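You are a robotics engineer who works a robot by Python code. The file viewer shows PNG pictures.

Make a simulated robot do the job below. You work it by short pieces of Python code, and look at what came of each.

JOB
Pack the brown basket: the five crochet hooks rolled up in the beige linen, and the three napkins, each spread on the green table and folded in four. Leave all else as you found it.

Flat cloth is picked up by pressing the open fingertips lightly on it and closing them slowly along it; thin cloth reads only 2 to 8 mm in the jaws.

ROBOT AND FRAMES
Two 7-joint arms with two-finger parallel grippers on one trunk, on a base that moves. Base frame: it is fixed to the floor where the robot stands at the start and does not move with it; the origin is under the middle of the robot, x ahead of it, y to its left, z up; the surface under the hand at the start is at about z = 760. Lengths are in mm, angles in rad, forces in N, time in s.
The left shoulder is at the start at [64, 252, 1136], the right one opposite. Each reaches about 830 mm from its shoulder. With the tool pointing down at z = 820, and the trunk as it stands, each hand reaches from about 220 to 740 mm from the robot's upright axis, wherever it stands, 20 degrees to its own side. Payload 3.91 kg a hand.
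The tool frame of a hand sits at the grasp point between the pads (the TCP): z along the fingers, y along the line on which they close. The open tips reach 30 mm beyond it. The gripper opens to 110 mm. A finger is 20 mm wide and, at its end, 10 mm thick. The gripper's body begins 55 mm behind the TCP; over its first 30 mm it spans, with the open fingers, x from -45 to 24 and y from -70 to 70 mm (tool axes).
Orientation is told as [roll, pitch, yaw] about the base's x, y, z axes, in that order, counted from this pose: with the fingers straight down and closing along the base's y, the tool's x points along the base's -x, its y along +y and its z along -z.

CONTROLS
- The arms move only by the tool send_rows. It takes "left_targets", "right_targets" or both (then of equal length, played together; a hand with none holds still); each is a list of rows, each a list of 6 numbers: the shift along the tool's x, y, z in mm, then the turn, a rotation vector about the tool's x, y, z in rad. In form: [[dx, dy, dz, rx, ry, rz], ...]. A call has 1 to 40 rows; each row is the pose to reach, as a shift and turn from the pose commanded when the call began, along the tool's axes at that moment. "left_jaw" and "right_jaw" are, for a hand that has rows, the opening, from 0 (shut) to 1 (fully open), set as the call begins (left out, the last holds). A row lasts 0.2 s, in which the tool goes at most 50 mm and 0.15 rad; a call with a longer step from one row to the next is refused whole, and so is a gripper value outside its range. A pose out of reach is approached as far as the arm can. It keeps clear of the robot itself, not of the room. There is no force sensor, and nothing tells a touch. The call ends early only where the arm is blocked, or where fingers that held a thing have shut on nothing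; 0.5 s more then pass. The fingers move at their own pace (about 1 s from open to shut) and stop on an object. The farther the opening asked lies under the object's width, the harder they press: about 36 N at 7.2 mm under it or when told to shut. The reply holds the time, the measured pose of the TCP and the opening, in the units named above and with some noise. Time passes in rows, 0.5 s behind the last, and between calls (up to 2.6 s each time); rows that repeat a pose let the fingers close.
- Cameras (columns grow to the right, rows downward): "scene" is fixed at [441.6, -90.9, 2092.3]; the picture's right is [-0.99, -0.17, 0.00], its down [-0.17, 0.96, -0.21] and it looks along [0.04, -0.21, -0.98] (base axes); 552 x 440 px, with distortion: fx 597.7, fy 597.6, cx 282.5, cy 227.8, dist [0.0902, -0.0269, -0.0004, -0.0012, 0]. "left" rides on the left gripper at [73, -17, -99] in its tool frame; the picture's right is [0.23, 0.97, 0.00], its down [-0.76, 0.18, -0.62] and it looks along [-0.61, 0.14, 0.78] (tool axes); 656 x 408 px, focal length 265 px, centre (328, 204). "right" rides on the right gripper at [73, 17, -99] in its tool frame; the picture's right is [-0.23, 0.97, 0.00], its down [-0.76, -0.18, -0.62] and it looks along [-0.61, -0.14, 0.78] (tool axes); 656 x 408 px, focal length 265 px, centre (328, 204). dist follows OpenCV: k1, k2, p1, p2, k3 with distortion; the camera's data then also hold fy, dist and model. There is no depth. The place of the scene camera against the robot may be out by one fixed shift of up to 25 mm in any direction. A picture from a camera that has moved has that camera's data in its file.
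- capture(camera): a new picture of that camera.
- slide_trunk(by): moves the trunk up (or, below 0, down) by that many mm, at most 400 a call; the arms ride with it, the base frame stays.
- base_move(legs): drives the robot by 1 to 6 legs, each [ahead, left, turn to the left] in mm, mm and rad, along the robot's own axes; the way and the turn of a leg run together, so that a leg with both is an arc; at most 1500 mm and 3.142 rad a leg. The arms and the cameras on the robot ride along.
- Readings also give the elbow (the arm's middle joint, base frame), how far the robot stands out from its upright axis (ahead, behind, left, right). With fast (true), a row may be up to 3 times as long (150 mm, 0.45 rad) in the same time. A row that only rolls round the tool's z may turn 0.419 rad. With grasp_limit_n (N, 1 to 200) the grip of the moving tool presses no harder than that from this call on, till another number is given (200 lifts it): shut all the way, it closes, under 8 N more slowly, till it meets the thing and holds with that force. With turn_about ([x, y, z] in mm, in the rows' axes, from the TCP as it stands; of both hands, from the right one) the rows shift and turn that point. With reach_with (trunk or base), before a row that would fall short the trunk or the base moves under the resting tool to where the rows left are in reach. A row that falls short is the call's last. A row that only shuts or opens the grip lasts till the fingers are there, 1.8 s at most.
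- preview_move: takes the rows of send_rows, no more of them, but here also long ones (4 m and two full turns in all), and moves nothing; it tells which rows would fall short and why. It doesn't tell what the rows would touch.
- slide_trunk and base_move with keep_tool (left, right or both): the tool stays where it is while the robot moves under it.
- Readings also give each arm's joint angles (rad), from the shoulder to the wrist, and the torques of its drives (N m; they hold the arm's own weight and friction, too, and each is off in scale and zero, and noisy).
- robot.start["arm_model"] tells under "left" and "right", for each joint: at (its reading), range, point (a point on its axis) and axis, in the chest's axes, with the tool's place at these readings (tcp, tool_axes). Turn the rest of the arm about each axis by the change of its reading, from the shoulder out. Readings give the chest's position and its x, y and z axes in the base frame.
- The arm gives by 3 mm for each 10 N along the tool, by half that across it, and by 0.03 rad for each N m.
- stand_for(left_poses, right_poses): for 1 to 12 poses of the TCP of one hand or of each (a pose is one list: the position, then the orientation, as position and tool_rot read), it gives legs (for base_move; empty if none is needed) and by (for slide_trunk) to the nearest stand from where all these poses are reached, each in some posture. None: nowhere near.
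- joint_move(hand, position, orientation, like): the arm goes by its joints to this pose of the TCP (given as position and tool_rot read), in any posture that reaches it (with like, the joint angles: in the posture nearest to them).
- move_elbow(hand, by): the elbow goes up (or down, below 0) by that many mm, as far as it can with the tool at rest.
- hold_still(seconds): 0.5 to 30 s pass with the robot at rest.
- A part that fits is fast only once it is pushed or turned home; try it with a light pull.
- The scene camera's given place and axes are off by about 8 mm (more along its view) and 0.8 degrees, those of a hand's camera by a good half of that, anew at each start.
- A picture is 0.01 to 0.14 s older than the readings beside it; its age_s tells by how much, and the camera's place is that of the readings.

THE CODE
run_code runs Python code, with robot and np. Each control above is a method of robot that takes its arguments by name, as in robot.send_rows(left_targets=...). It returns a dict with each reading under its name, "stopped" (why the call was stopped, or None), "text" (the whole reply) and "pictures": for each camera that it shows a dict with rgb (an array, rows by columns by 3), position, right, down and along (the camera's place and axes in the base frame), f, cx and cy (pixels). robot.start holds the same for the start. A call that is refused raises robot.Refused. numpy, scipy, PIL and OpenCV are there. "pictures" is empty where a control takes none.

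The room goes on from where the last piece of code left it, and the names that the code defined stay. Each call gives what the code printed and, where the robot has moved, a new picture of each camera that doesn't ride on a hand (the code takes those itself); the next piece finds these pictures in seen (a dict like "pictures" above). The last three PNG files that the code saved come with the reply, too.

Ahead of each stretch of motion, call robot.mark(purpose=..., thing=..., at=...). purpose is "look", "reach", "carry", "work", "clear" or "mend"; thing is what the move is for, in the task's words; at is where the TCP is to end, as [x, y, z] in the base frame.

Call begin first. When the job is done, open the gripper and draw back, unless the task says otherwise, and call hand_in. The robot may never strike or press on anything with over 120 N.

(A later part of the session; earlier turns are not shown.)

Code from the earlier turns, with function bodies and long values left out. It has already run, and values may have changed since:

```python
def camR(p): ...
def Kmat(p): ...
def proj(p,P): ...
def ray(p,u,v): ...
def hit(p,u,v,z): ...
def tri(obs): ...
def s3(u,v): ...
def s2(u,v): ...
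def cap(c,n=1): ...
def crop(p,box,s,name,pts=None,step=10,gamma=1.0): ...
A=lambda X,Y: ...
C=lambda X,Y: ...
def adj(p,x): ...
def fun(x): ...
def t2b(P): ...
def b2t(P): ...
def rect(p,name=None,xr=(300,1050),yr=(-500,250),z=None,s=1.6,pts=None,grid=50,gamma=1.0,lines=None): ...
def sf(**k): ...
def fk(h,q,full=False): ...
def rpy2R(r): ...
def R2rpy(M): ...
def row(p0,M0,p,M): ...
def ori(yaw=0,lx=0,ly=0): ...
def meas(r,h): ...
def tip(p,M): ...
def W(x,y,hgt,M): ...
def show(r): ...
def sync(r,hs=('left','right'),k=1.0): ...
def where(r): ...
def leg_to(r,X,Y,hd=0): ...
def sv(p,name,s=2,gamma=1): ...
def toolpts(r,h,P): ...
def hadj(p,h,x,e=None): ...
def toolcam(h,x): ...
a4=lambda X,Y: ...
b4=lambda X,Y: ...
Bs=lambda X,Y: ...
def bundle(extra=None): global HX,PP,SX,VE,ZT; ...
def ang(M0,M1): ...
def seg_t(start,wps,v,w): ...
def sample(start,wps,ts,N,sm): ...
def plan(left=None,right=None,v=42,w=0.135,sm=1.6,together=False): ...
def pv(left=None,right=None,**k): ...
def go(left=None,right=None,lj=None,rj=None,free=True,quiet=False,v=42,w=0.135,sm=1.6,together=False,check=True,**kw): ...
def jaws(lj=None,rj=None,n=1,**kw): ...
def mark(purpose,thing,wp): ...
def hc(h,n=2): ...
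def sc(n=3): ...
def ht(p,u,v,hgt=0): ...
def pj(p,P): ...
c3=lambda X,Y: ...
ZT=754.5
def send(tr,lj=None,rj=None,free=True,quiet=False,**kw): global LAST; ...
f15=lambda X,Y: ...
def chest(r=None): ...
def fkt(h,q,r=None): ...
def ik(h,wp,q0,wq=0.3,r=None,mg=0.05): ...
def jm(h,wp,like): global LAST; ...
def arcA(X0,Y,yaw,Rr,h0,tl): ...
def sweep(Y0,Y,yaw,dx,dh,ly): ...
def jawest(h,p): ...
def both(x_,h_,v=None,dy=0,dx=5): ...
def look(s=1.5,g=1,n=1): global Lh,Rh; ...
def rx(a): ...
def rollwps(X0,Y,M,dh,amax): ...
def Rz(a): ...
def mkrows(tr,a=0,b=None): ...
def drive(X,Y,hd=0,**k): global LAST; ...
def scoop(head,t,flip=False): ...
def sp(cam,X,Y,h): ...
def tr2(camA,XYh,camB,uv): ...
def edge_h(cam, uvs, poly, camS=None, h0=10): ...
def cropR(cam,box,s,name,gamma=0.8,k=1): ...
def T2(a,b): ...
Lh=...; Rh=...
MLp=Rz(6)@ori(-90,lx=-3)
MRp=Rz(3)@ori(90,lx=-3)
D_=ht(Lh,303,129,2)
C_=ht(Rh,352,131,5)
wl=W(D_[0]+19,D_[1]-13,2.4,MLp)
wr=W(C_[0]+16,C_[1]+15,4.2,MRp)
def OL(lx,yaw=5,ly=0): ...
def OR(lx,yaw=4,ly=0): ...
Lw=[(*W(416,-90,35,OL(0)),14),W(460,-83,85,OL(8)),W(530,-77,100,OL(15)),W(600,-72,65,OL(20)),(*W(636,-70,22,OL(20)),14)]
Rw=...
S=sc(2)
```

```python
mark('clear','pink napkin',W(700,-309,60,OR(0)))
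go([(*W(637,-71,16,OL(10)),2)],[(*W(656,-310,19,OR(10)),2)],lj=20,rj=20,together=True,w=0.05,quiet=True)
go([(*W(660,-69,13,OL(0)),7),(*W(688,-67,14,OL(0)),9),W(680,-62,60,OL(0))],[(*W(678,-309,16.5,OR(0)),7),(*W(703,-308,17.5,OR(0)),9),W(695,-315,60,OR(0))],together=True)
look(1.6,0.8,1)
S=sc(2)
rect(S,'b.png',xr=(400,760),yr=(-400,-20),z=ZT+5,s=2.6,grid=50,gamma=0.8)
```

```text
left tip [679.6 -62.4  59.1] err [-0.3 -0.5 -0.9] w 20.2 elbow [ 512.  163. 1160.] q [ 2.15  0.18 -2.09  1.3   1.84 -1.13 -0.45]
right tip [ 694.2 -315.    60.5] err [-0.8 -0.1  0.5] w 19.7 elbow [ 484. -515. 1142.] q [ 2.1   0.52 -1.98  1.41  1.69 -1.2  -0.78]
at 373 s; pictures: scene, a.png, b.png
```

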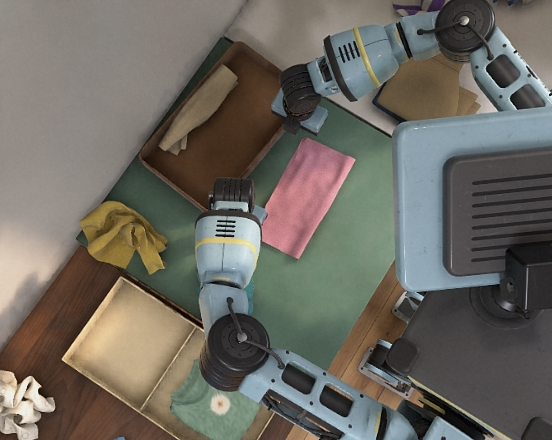

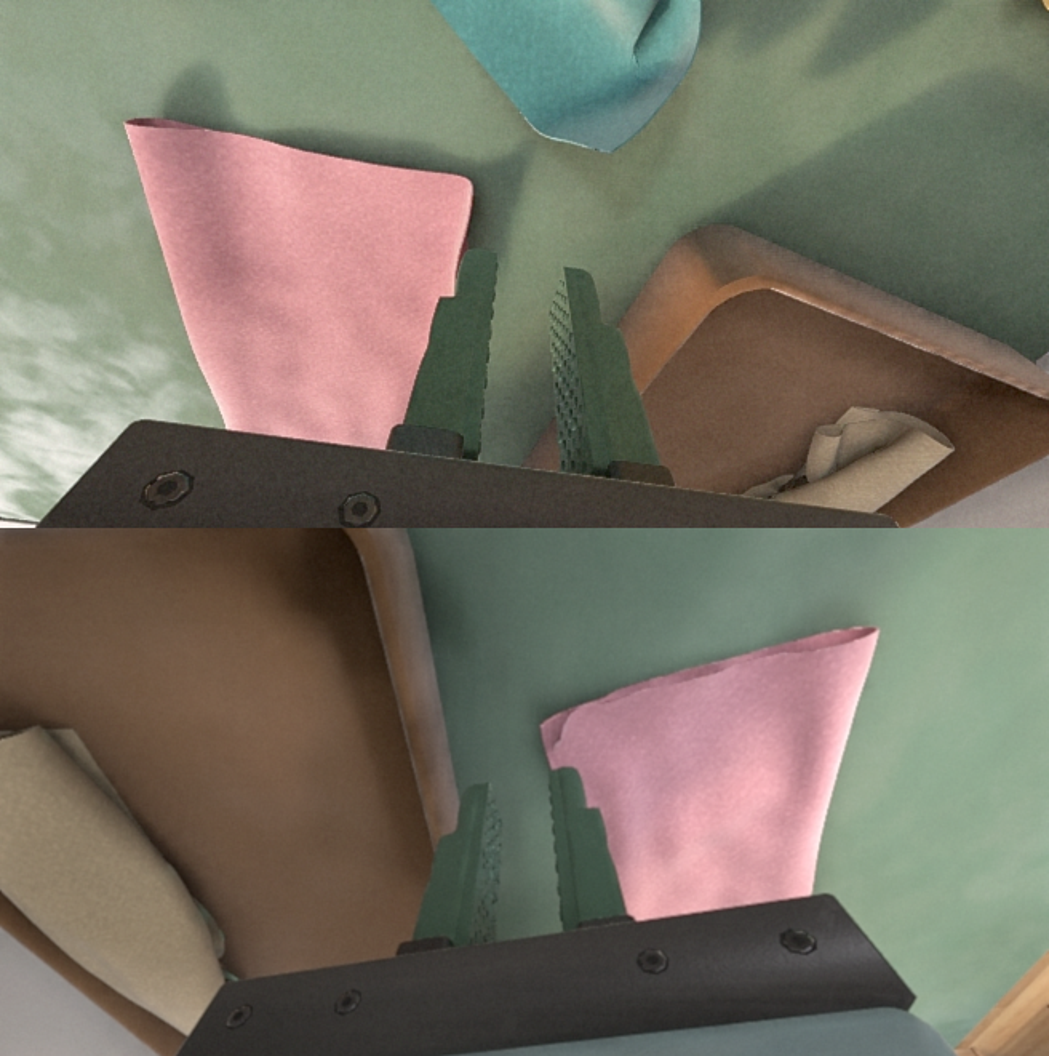

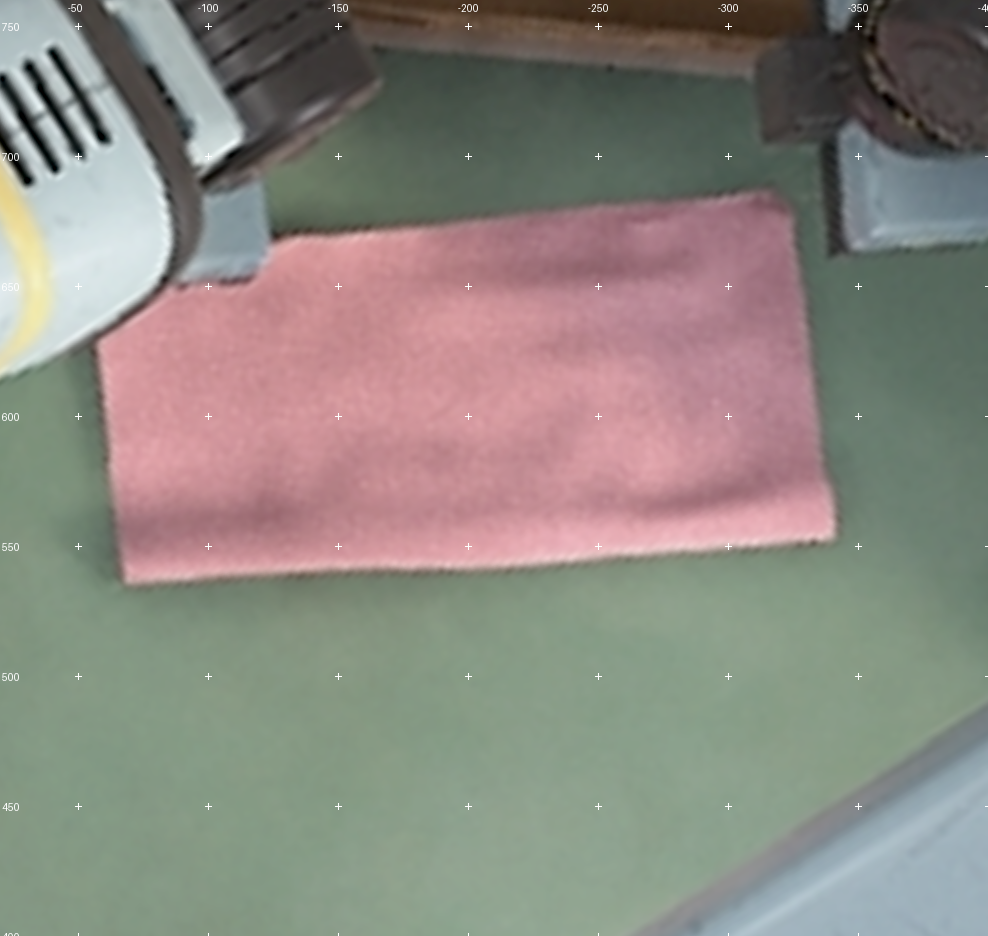

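```python
M2=Rz(7)@ori(0,ly=-5)
wr=W(616,-314,24,M2)
mark('reach','pink napkin',wr)
go([W(600,20,140,ori(-90,ly=5)),W(490,130,170,ori(-90,lx=-5,ly=5))],[W(650,-320,55,ori(45)),wr],rj=48,lj=44)
look(1.6,0.8,2)
S=sc(3)
rect(S,'b.png',xr=(500,1010),yr=(-360,200),z=ZT+5,s=1.9,grid=50,gamma=0.8)
```

```text
left tip [489.7 129.7 170. ] err [-0.2 -0.3  0. ] w 44.1 elbow [ 334.  419. 1200.] q [ 2.52  1.13 -2.08  2.39  1.61 -1.26 -0.36]
right tip [ 615.4 -314.2   24.4] err [-0.7 -0.2  0.4] w 47.7 elbow [ 459. -559. 1137.] q [ 2.09  0.66 -2.07  1.74  1.59 -1.03  0.92]
at 376 s; pictures: scene, a.png, b.png
```

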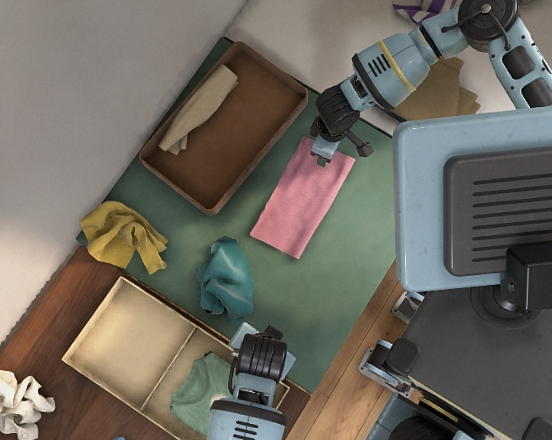

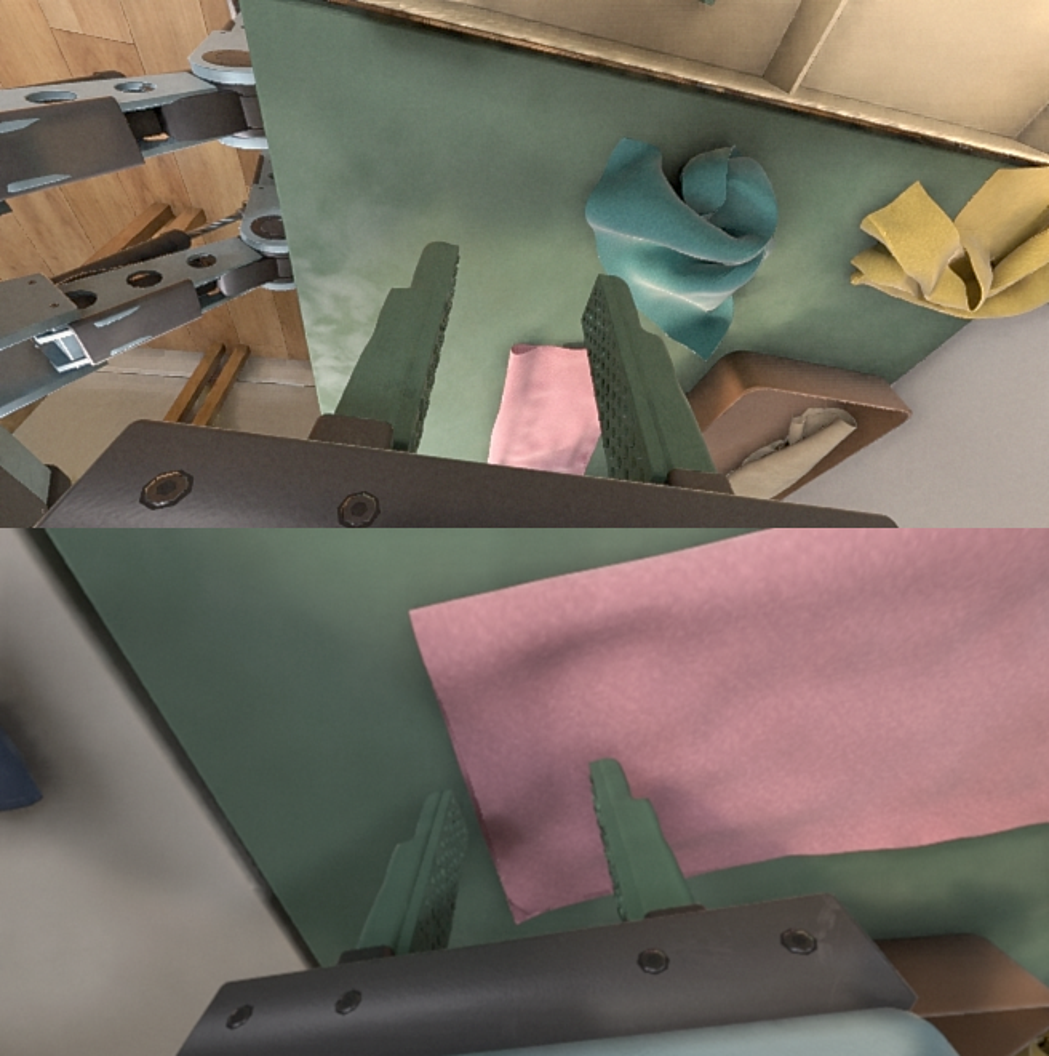

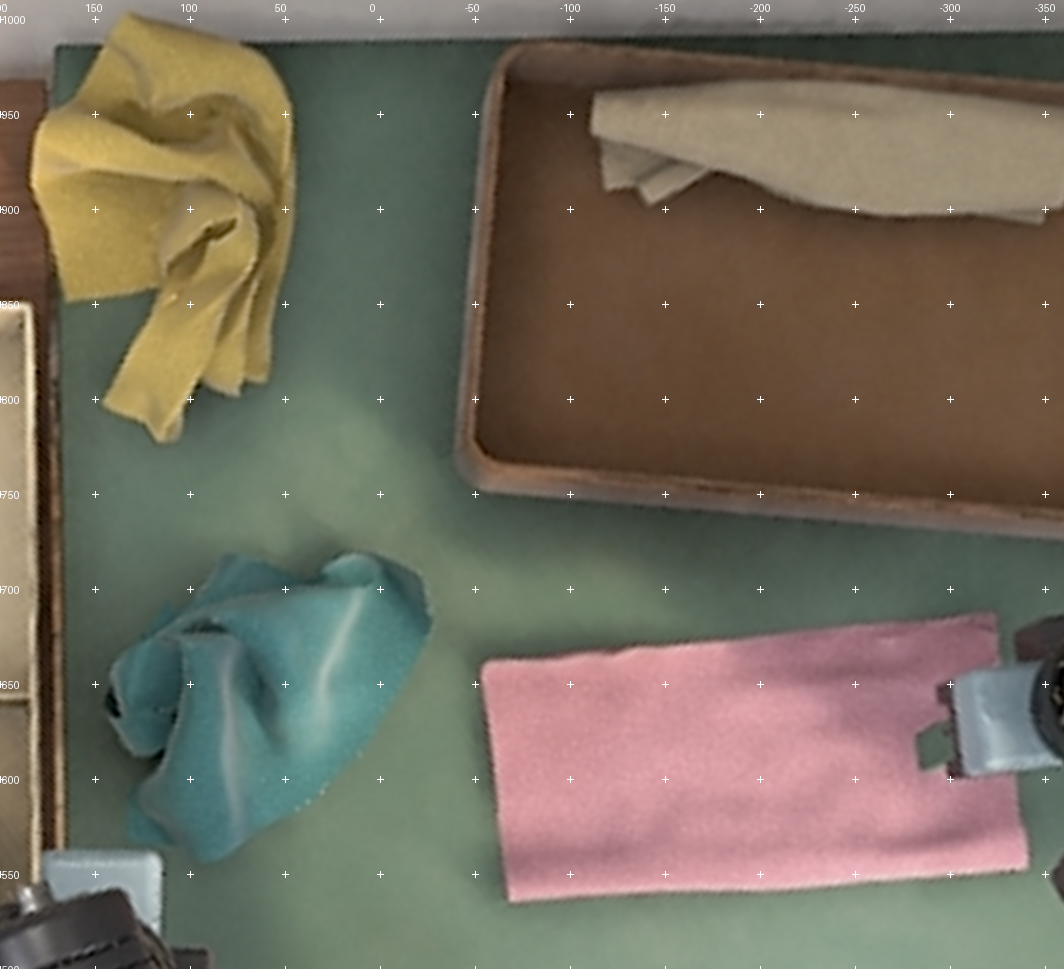

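```python
LhT=Lh; ST=S
print([ht(Rh,u_,v_,8) for u_,v_ in [(256,51),(289,150),(323,246)]])
mark('reach','pink napkin',W(616,-314,5,M2))
go(right=[(*W(616,-314.5,5.5,M2),5)])
jaws(None,0,n=3,grasp_limit_n=7)
jaws(None,0,n=1,grasp_limit_n=25)
look(1.6,0.8,1)
crop(Rh,(230,30,430,260),4,'b.png',gamma=0.8)
```

```text
[array([ 554.15, -341.92,    8.  ]), array([ 607.55, -335.88,    8.  ]), array([ 693.56, -324.6 ,    8.  ])]
left tip [488.9 129.8 170.5] err [-1.  -0.2  0.5] w 44.1 elbow [ 334.  419. 1200.] q [ 2.52  1.13 -2.08  2.39  1.61 -1.26 -0.36]
right tip [ 615.4 -314.2    9.9] err [-0.7  0.4  4.4] w 47.7 elbow [ 461. -556. 1128.] q [ 2.06  0.65 -2.07  1.71  1.57 -1.02  0.92]
left tip [489.3 129.6 170.4] err [-0.6 -0.4  0.4] w 44.1 elbow [ 334.  419. 1200.] q [ 2.52  1.13 -2.08  2.39  1.61 -1.26 -0.36]
right tip [ 616.7 -317.1    8.7] err [ 0.6 -2.3  3.2] w 17.5 elbow [ 461. -556. 1127.] q [ 2.06  0.66 -2.07  1.71  1.57 -1.02  0.92]
left tip [489.3 129.9 170.4] err [-0.6 -0.1  0.4] w 44.1 elbow [ 334.  419. 1200.] q [ 2.52  1.13 -2.08  2.39  1.61 -1.26 -0.36]
right tip [ 617.  -314.6   10.6] err [ 0.8 -0.1  5.1] w 3.5 elbow [ 461. -557. 1128.] q [ 2.06  0.66 -2.07  1.71  1.57 -1.02  0.92]
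at 381 s; pictures: scene, a.png, b.png
```

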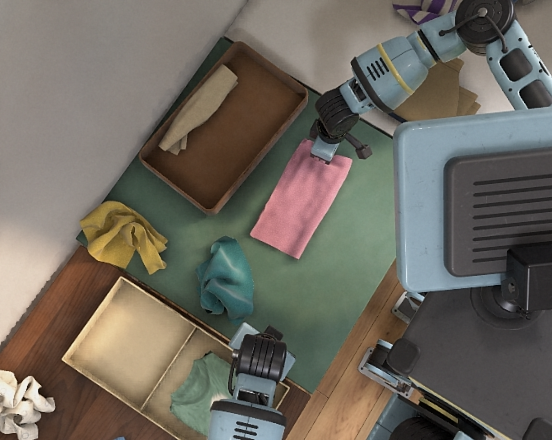

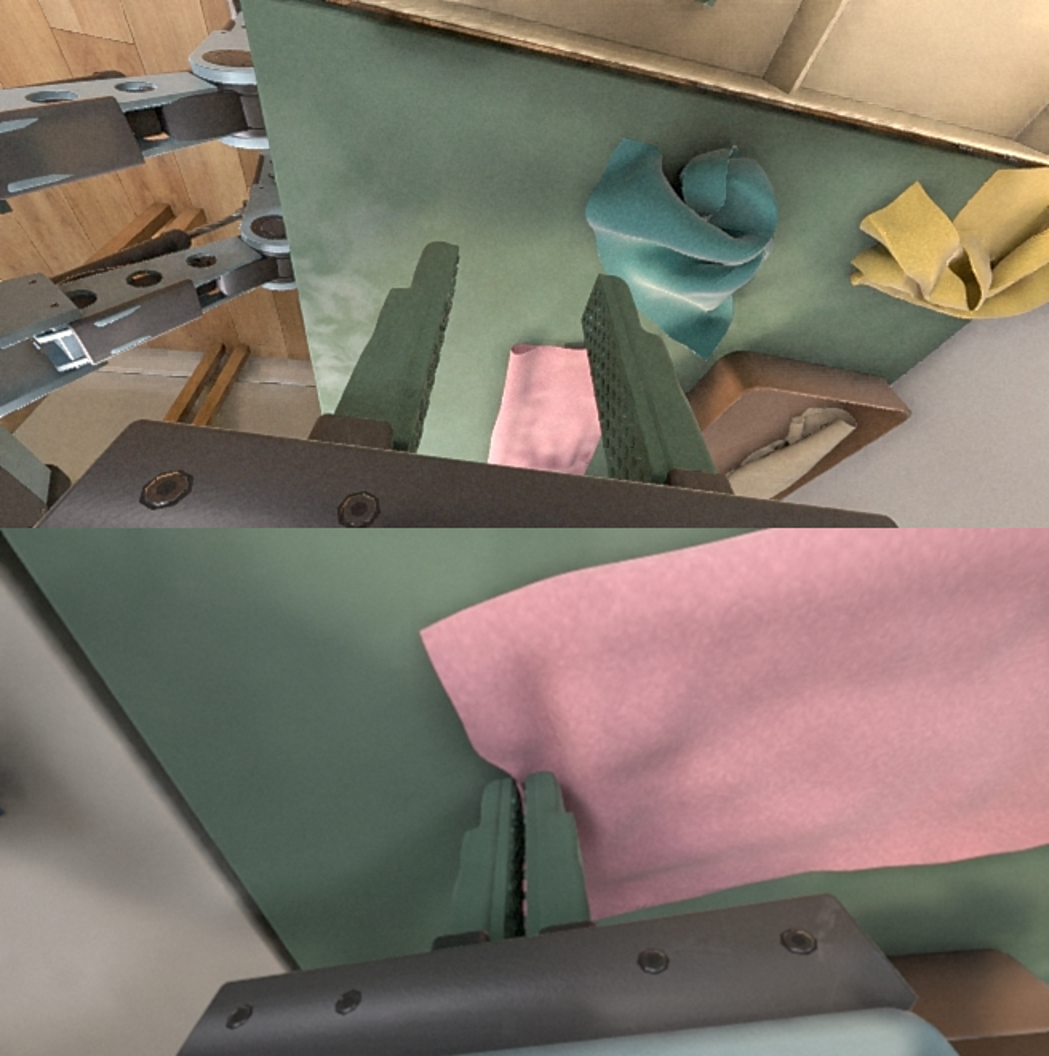

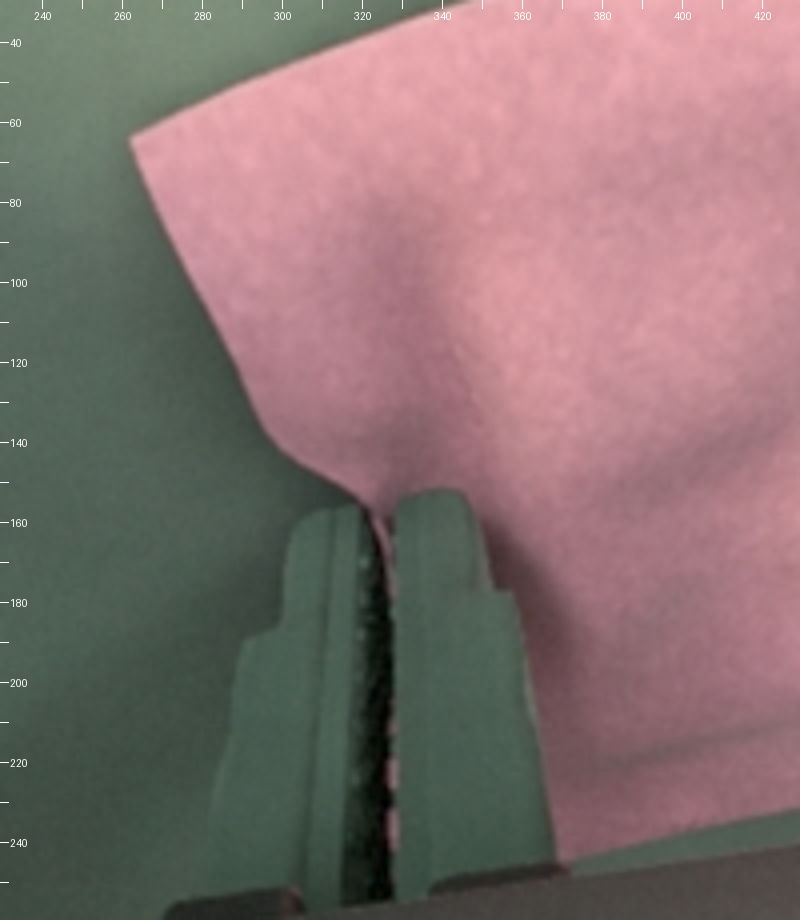

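```python
def O2(ly,yaw=6): return Rz(yaw)@ori(0,ly=ly)
mark('work','pink napkin',W(600,-80,28,O2(20)))
go(right=[(*W(616,-310,35,O2(-2)),10),W(614,-285,70,O2(4))],v=18)
look(1.6,0.8,1)
S=sc(2)
rect(S,'b.png',xr=(500,760),yr=(-400,-20),z=ZT+5,s=2.6,grid=50,gamma=0.8)
```

```text
left tip [489.8 129.9 170.2] err [-0.1 -0.1  0.2] w 44.1 elbow [ 334.  419. 1200.] q [ 2.52  1.13 -2.08  2.39  1.61 -1.26 -0.36]
right tip [ 613.7 -284.6   70.8] err [-0.2  0.3  0.8] w 1.8 elbow [ 480. -520. 1169.] q [ 2.19  0.53 -2.05  1.76  1.6  -1.21  1.1 ]
at 383 s; pictures: scene, a.png, b.png
```

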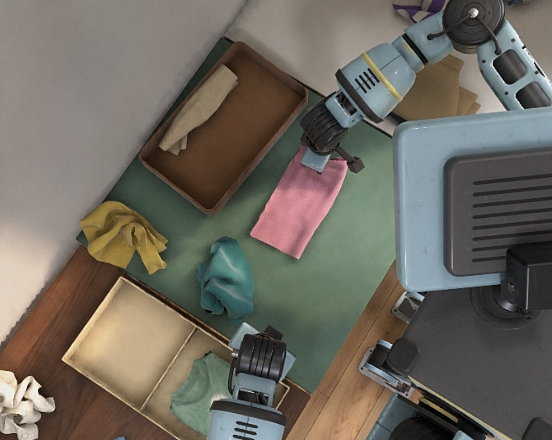

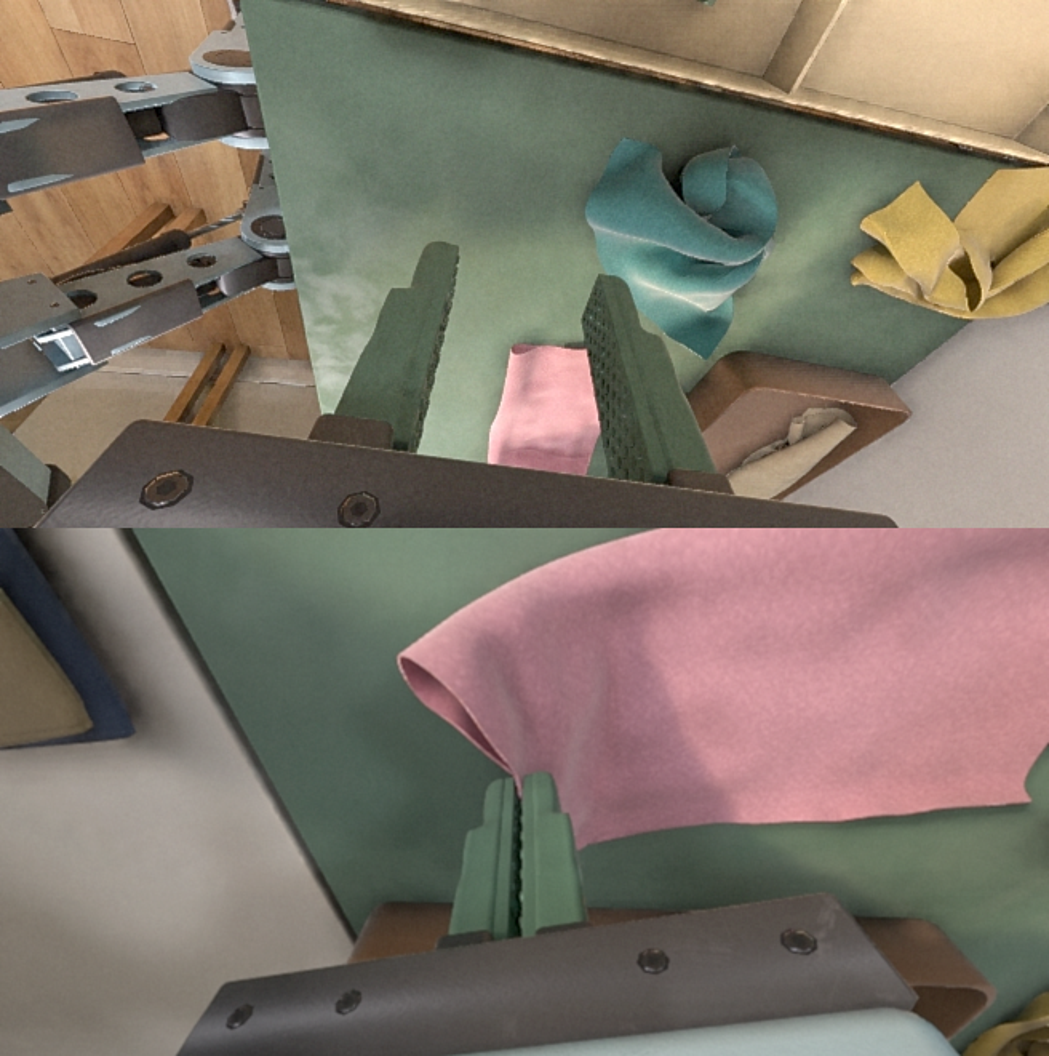

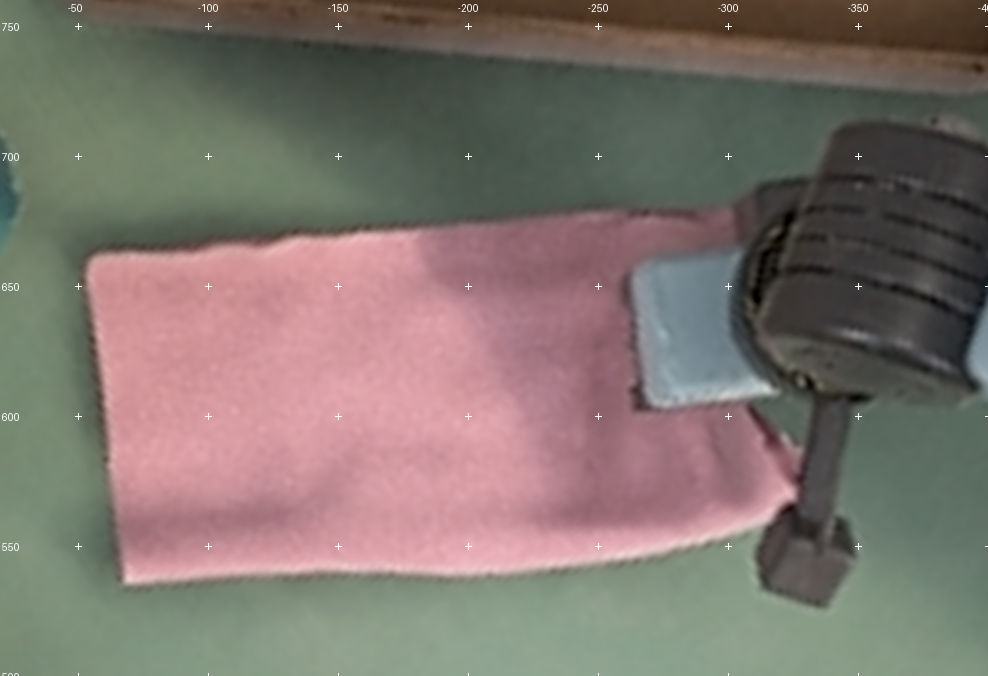

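```python
go(right=[W(610,-235,108,O2(10)),W(605,-165,104,O2(17)),W(601,-108,64,O2(22)),(*W(599,-77,28,O2(24)),12)],v=18)
look(1.6,0.8,1)
S=sc(2)
rect(S,'b.png',xr=(500,760),yr=(-300,0),z=ZT+5,s=3,grid=50,gamma=0.8)
```

```text
left tip [489.7 129.9 169.8] err [-0.1 -0.1 -0.2] w 44.1 elbow [ 334.  419. 1200.] q [ 2.52  1.13 -2.08  2.39  1.61 -1.26 -0.36]
right tip [598.2 -76.9  28.1] err [-0.7 -0.1  0.2] w 1.8 elbow [ 492. -257. 1102.] q [ 1.97 -0.28 -2.02  1.07  1.59 -1.55  1.25]
at 387 s; pictures: scene, a.png, b.png
```

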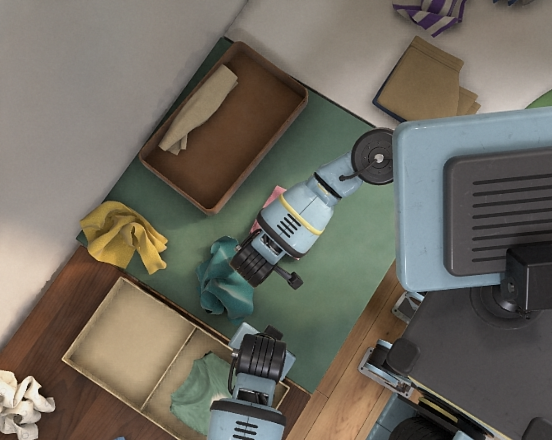

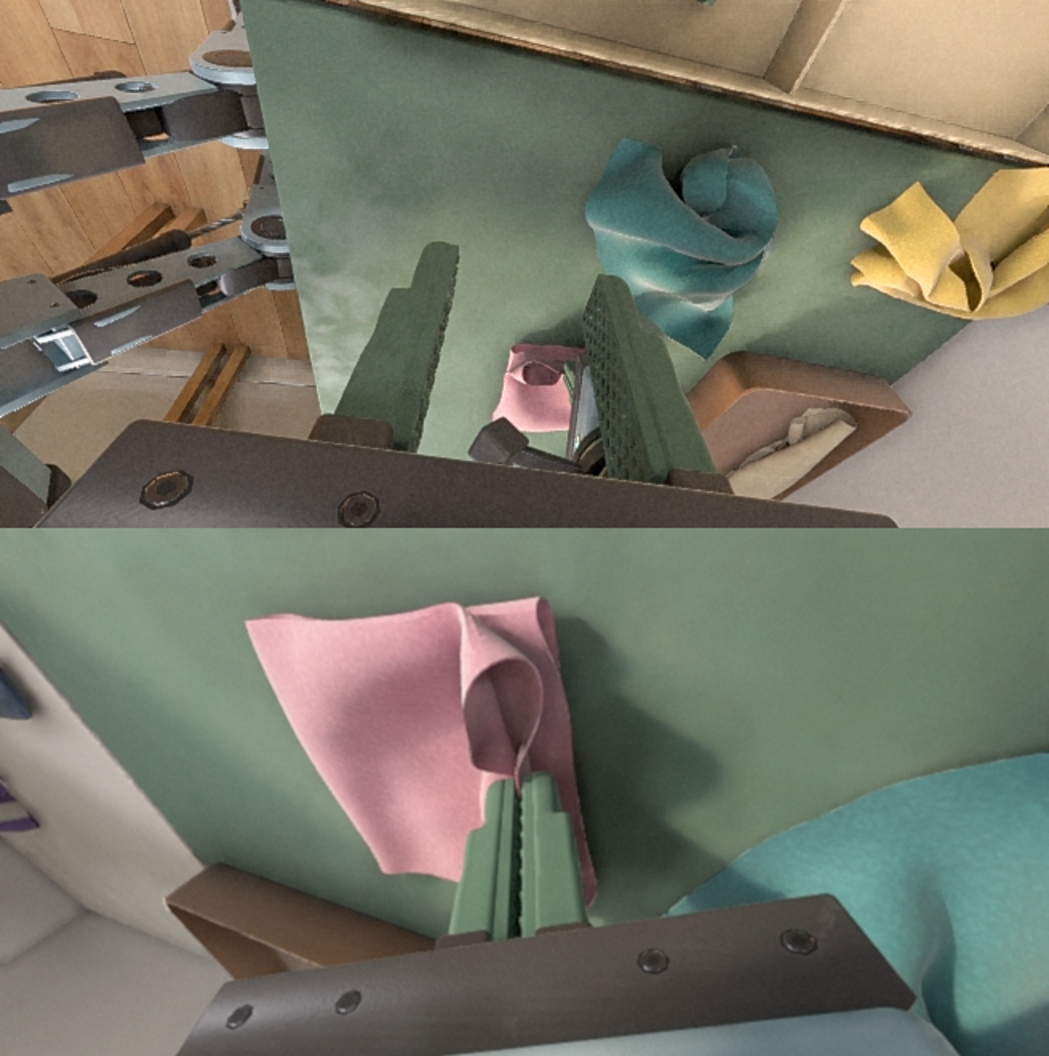

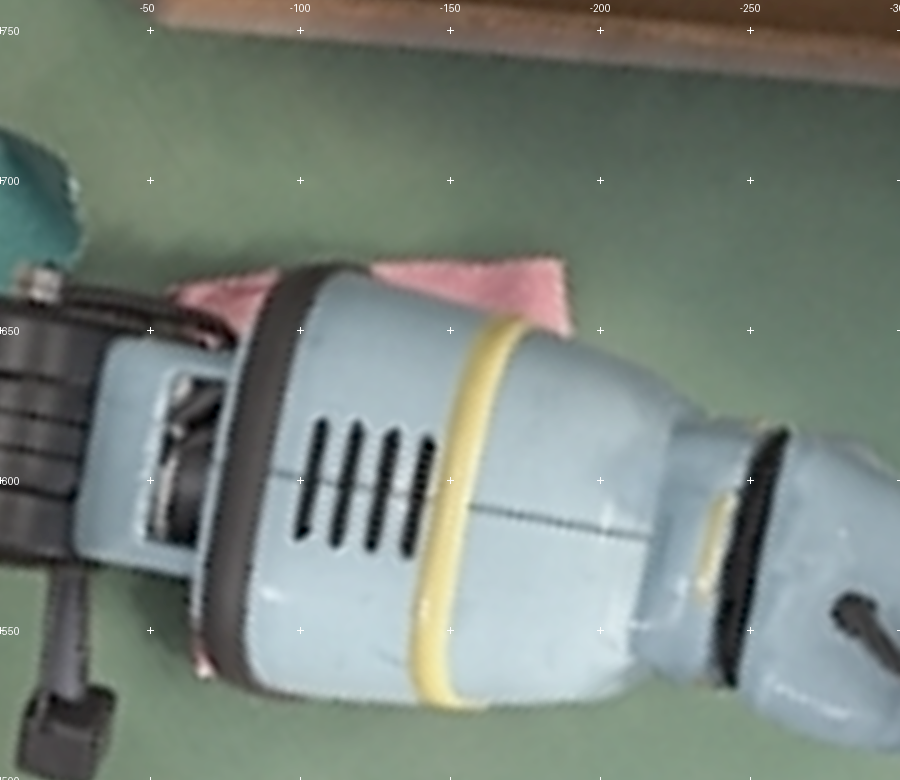

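```python
mark('clear','pink napkin',W(600,-45,70,O2(0)))
go(right=[(*W(599,-76,24,O2(14)),2)],rj=20,w=0.05,quiet=True)
go(right=[(*W(597,-58,21,O2(3)),6),(*W(595,-40,22,O2(0)),8),(*W(595,-45,60,O2(0)),20),W(605,-130,85,Rz(50)@ori(0,ly=-6)),W(607,-150,65,ori(95,ly=-12))])
look(1.6,0.8,1)
S=sc(2)
rect(S,'b.png',xr=(500,760),yr=(-300,0),z=ZT+5,s=3,grid=50,gamma=0.8)
```

```text
left tip [489.7 129.8 170.2] err [-0.1 -0.2  0.2] w 44.1 elbow [ 333.  420. 1199.] q [ 2.52  1.13 -2.08  2.39  1.61 -1.27 -0.36]
right tip [ 606.3 -150.2   65.4] err [-0.7 -0.1  0.4] w 19.7 elbow [ 498. -476. 1109.] q [ 1.98  0.4  -1.79  1.68  1.54 -1.14 -0.37]
at 393 s; pictures: scene, a.png, b.png
```

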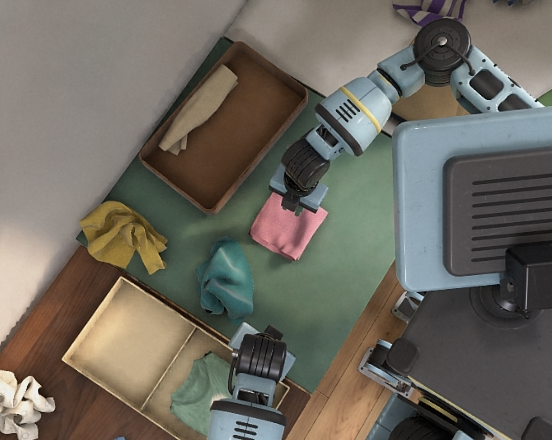

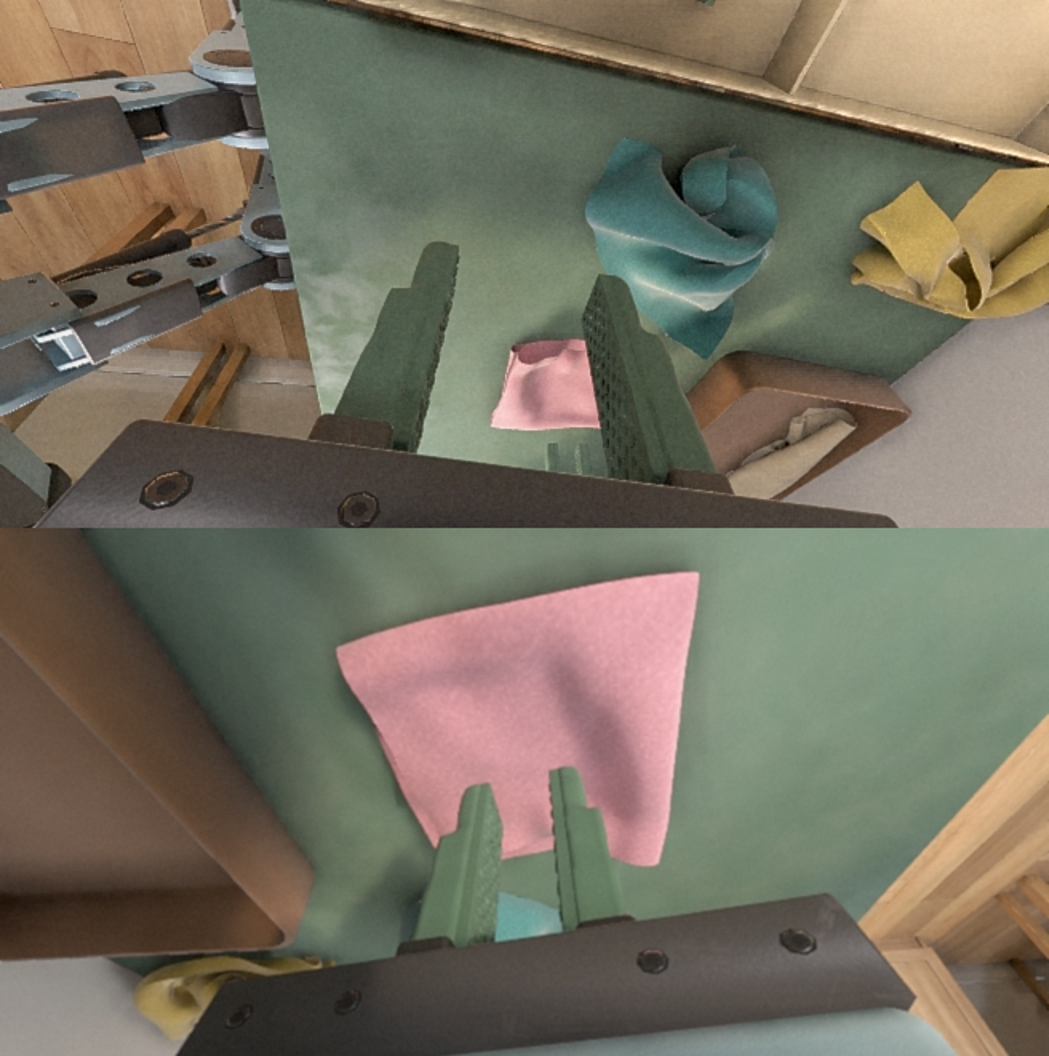

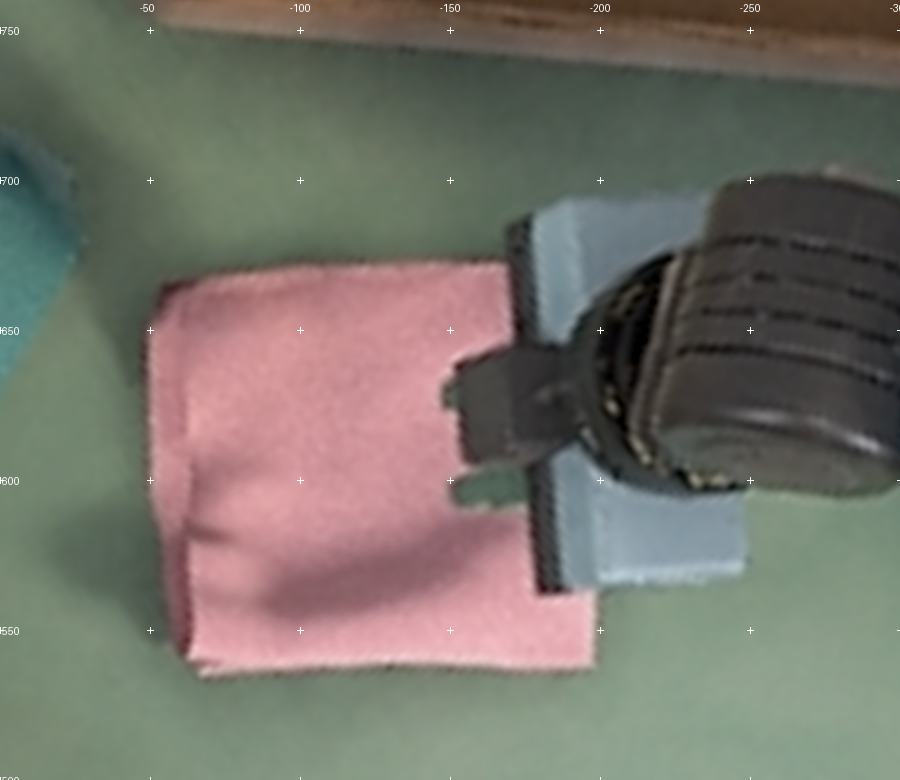

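```python
print([ht(Rh,u_,v_,12) for u_,v_ in [(211,75),(320,48),(436,28)]])
M3=Rz(5)@ori(0,ly=-7)
wr=W(604,-174,8.5,M3)
mark('reach','pink napkin',wr)
go(right=[W(604,-174,32,M3),(*wr,6)],rj=48)
jaws(None,0,n=3,grasp_limit_n=7)
jaws(None,0,n=1,grasp_limit_n=25)
look(1.6,0.8,1)
crop(Rh,(230,30,530,260),3,'b.png',gamma=0.8)
```

```text
[array([ 671.99, -189.4 ,   12.  ]), array([ 603.47, -195.26,   12.  ]), array([ 538.64, -196.52,   12.  ])]
left tip [489.4 129.9 170.2] err [-0.5 -0.1  0.2] w 44.1 elbow [ 334.  419. 1199.] q [ 2.52  1.13 -2.08  2.39  1.61 -1.26 -0.36]
right tip [ 603.9 -174.2   10.8] err [-0.3 -0.2  2.3] w 47.7 elbow [ 496. -473. 1082.] q [ 1.89  0.39 -1.84  1.63  1.45 -1.15  1.19]
left tip [489.5 129.9 170.1] err [-0.3 -0.1  0.1] w 44.1 elbow [ 334.  419. 1199.] q [ 2.52  1.13 -2.08  2.39  1.61 -1.26 -0.36]
right tip [ 603.8 -174.6    9.2] err [-0.4 -0.5  0.7] w 0.0 elbow [ 496. -473. 1080.] q [ 1.89  0.39 -1.84  1.63  1.45 -1.15  1.19]
left tip [489.6 129.8 170.1] err [-0.2 -0.2  0.1] w 44.1 elbow [ 334.  419. 1199.] q [ 2.52  1.13 -2.08  2.39  1.61 -1.26 -0.36]
right tip [ 603.8 -174.6    9.2] err [-0.4 -0.5  0.7] w 0.0 elbow [ 496. -473. 1080.] q [ 1.89  0.39 -1.84  1.63  1.45 -1.15  1.19]
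at 401 s; pictures: scene, a.png, b.png
```

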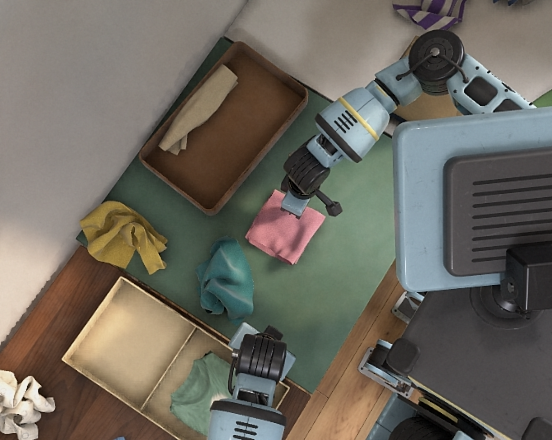

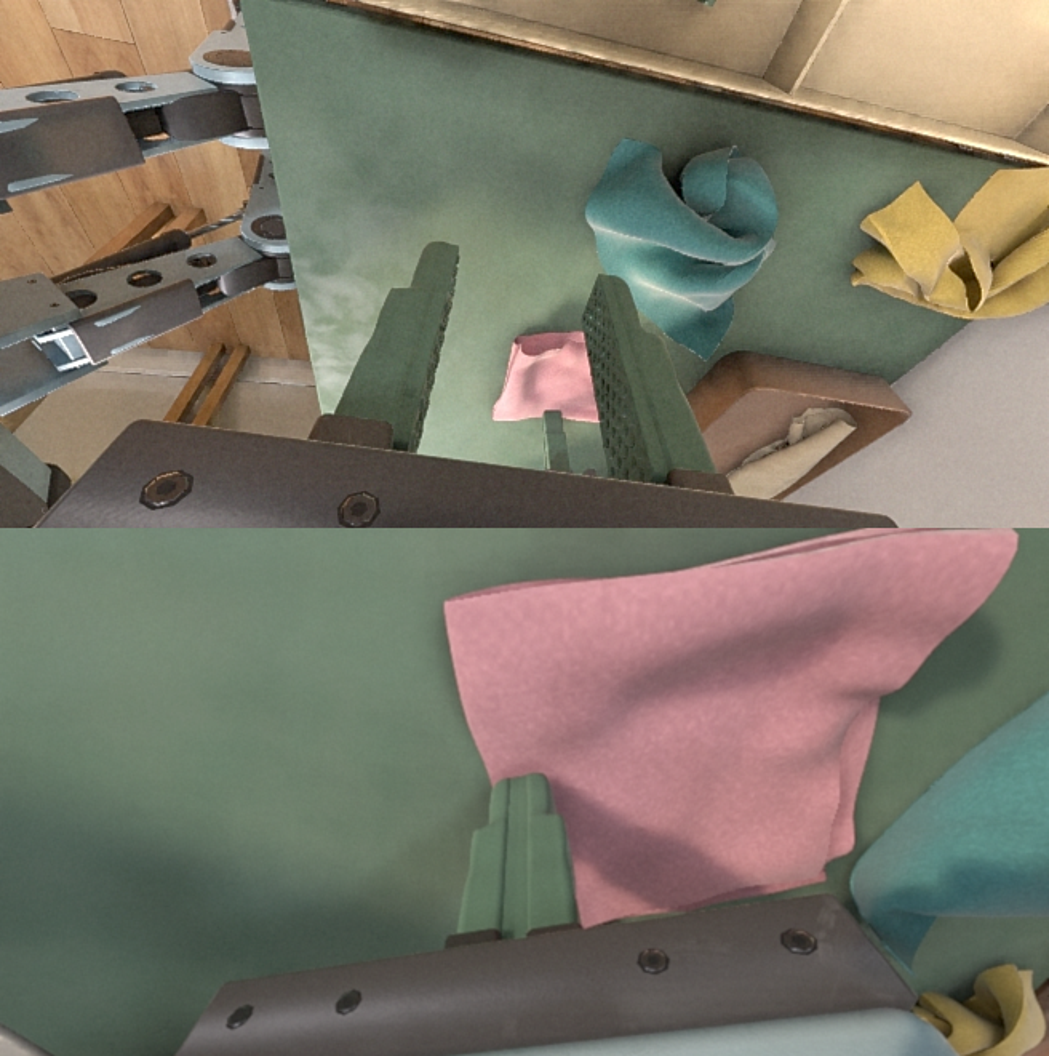

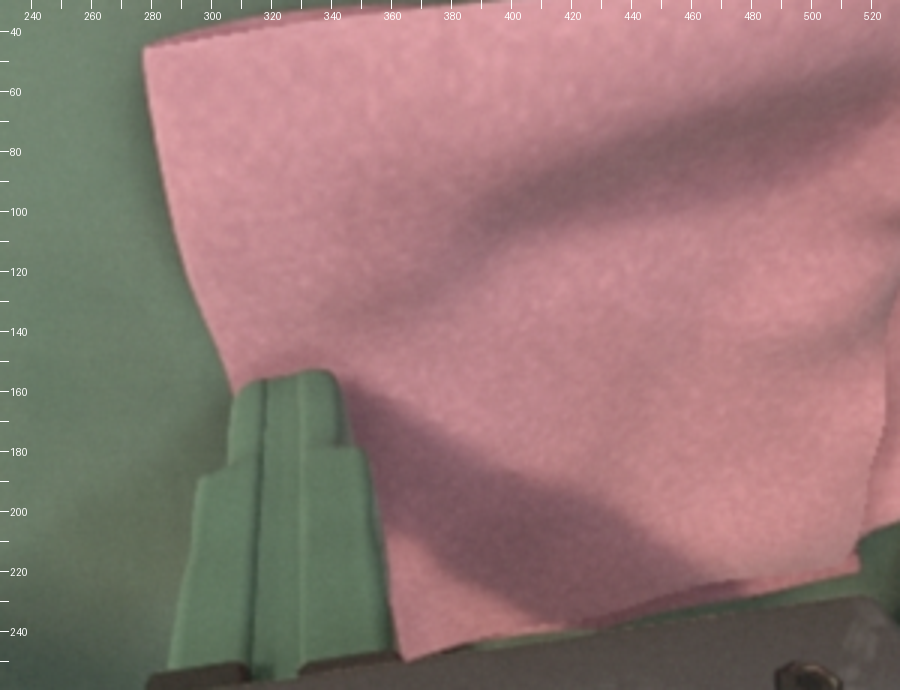

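```python
print([ht(Rh,u_,v_,10) for u_,v_ in [(277,46),(306,158),(363,249)]])
M3=Rz(5)@ori(0,ly=-1.5)
wr=W(604,-164,6.3,M3)
mark('mend','pink napkin',wr)
go(right=[(*W(604,-174,24,Rz(5)@ori(0,ly=-4)),8)],quiet=True)
go(right=[(*W(604,-166,25,M3),3),(*wr,6)],rj=50,grasp_limit_n=25)
jaws(None,0,n=2,grasp_limit_n=7.8)
look(1.6,0.8,1)
crop(Rh,(230,30,530,260),3,'b.png',gamma=0.8)
```

```text
[array([ 539.48, -188.16,   10.  ]), array([ 593.63, -185.56,   10.  ]), array([ 674.28, -157.81,   10.  ])]
left tip [489.5 129.9 170.2] err [-0.3 -0.1  0.2] w 44.1 elbow [ 334.  419. 1200.] q [ 2.52  1.13 -2.08  2.39  1.61 -1.26 -0.36]
right tip [ 603.5 -163.6    8.4] err [-0.5  0.4  2.1] w 49.6 elbow [ 503. -444. 1082.] q [ 1.9   0.3  -1.85  1.57  1.44 -1.23  1.23]
left tip [489.5 129.9 170.2] err [-0.4 -0.1  0.2] w 44.1 elbow [ 334.  419. 1199.] q [ 2.52  1.13 -2.08  2.39  1.61 -1.27 -0.36]
right tip [ 603.8 -163.8    8.8] err [-0.2  0.1  2.5] w 11.6 elbow [ 504. -443. 1085.] q [ 1.91  0.3  -1.86  1.58  1.45 -1.22  1.23]
at 408 s; pictures: scene, a.png, b.png
```

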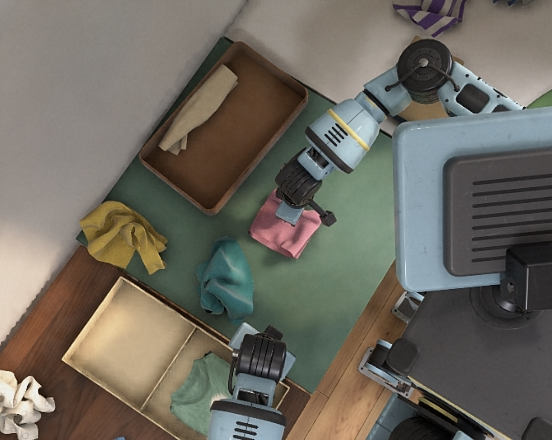

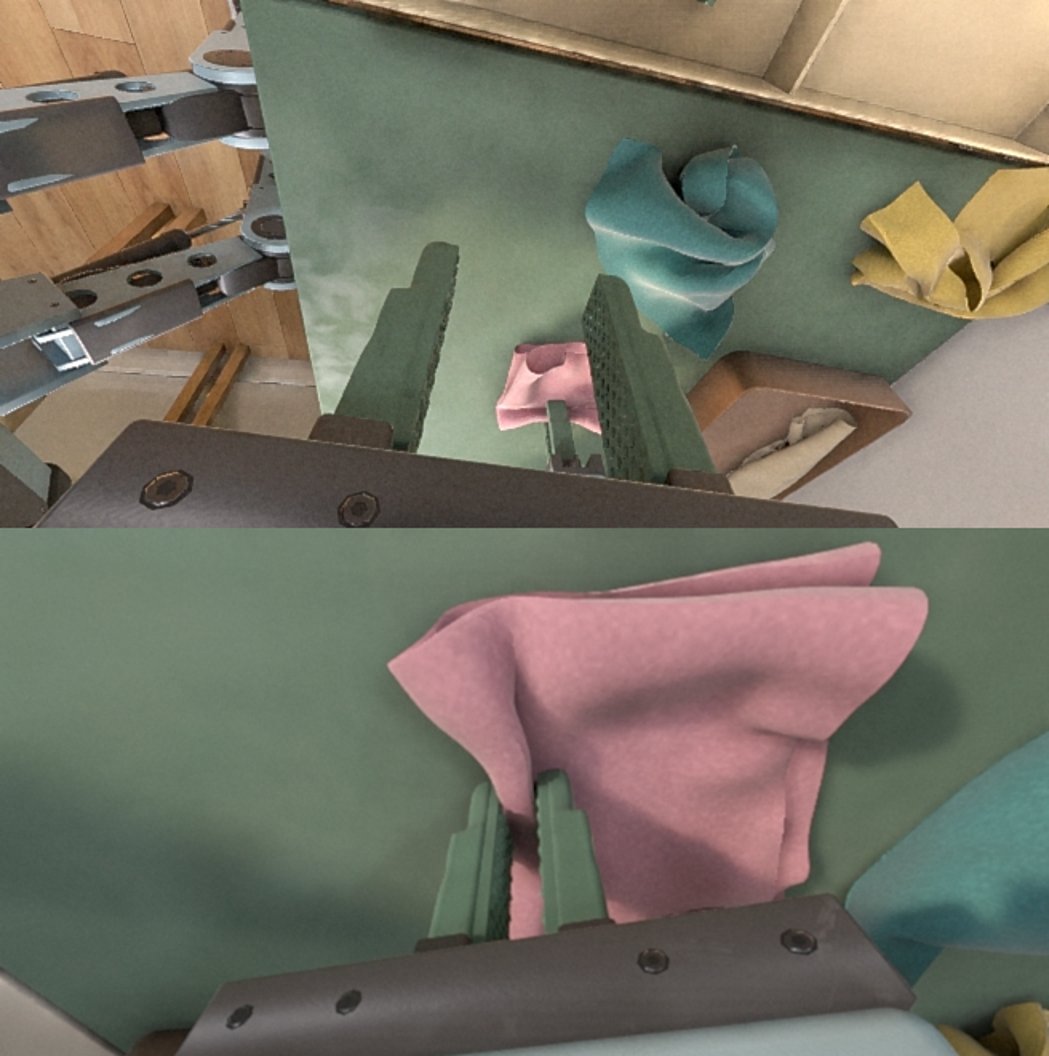

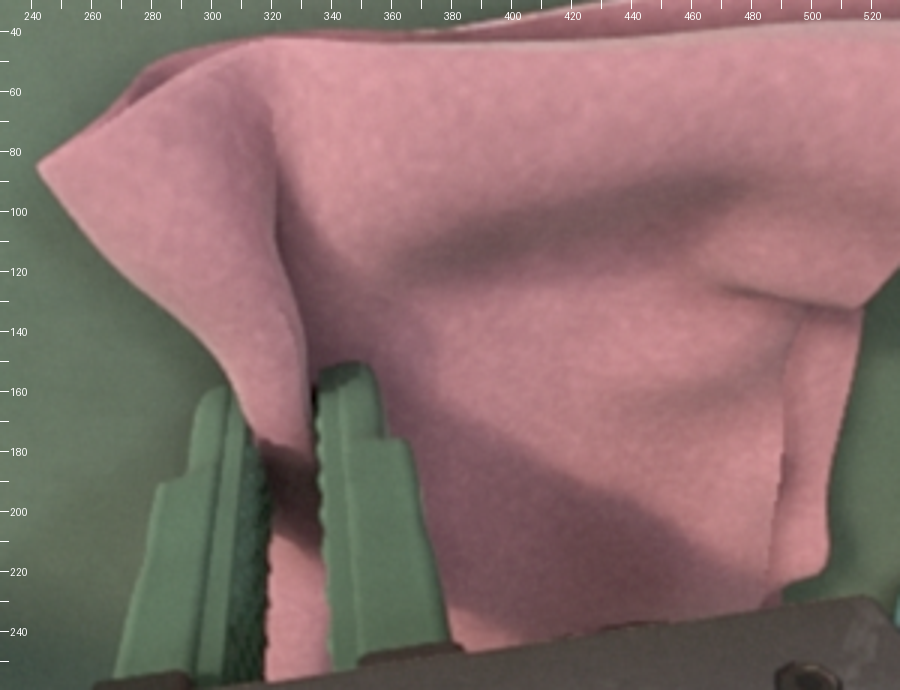

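```python
jaws(None,0,n=1,grasp_limit_n=25)
mark('carry','pink napkin',W(770,-330,28,ori(85,lx=-20)))
go(right=[(*W(604,-160,30,M3),8),(*W(606,-140,90,Rz(5)@ori(0)),15),(*W(615,-135,160,Rz(15)@ori(0)),20)])
look(1.6,0.8,1)
```

```text
left tip [489.5 130.  170.2] err [-0.4 -0.   0.2] w 44.1 elbow [ 334.  419. 1199.] q [ 2.52  1.13 -2.08  2.39  1.61 -1.27 -0.36]
right tip [ 604.1 -163.8    8.9] err [0.1 0.2 2.6] w 10.4 elbow [ 504. -443. 1085.] q [ 1.91  0.3  -1.86  1.57  1.45 -1.22  1.23]
left tip [489.8 129.9 170.1] err [-0.1 -0.1  0.1] w 44.1 elbow [ 333.  420. 1199.] q [ 2.52  1.13 -2.08  2.39  1.61 -1.27 -0.36]
right tip [ 615.  -135.4  160.9] err [-0.  -0.6  0.9] w 9.2 elbow [ 510. -424. 1166.] q [ 2.14  0.24 -1.7   1.57  1.67 -1.46  1.06]
at 413 s; pictures: scene, a.png
```

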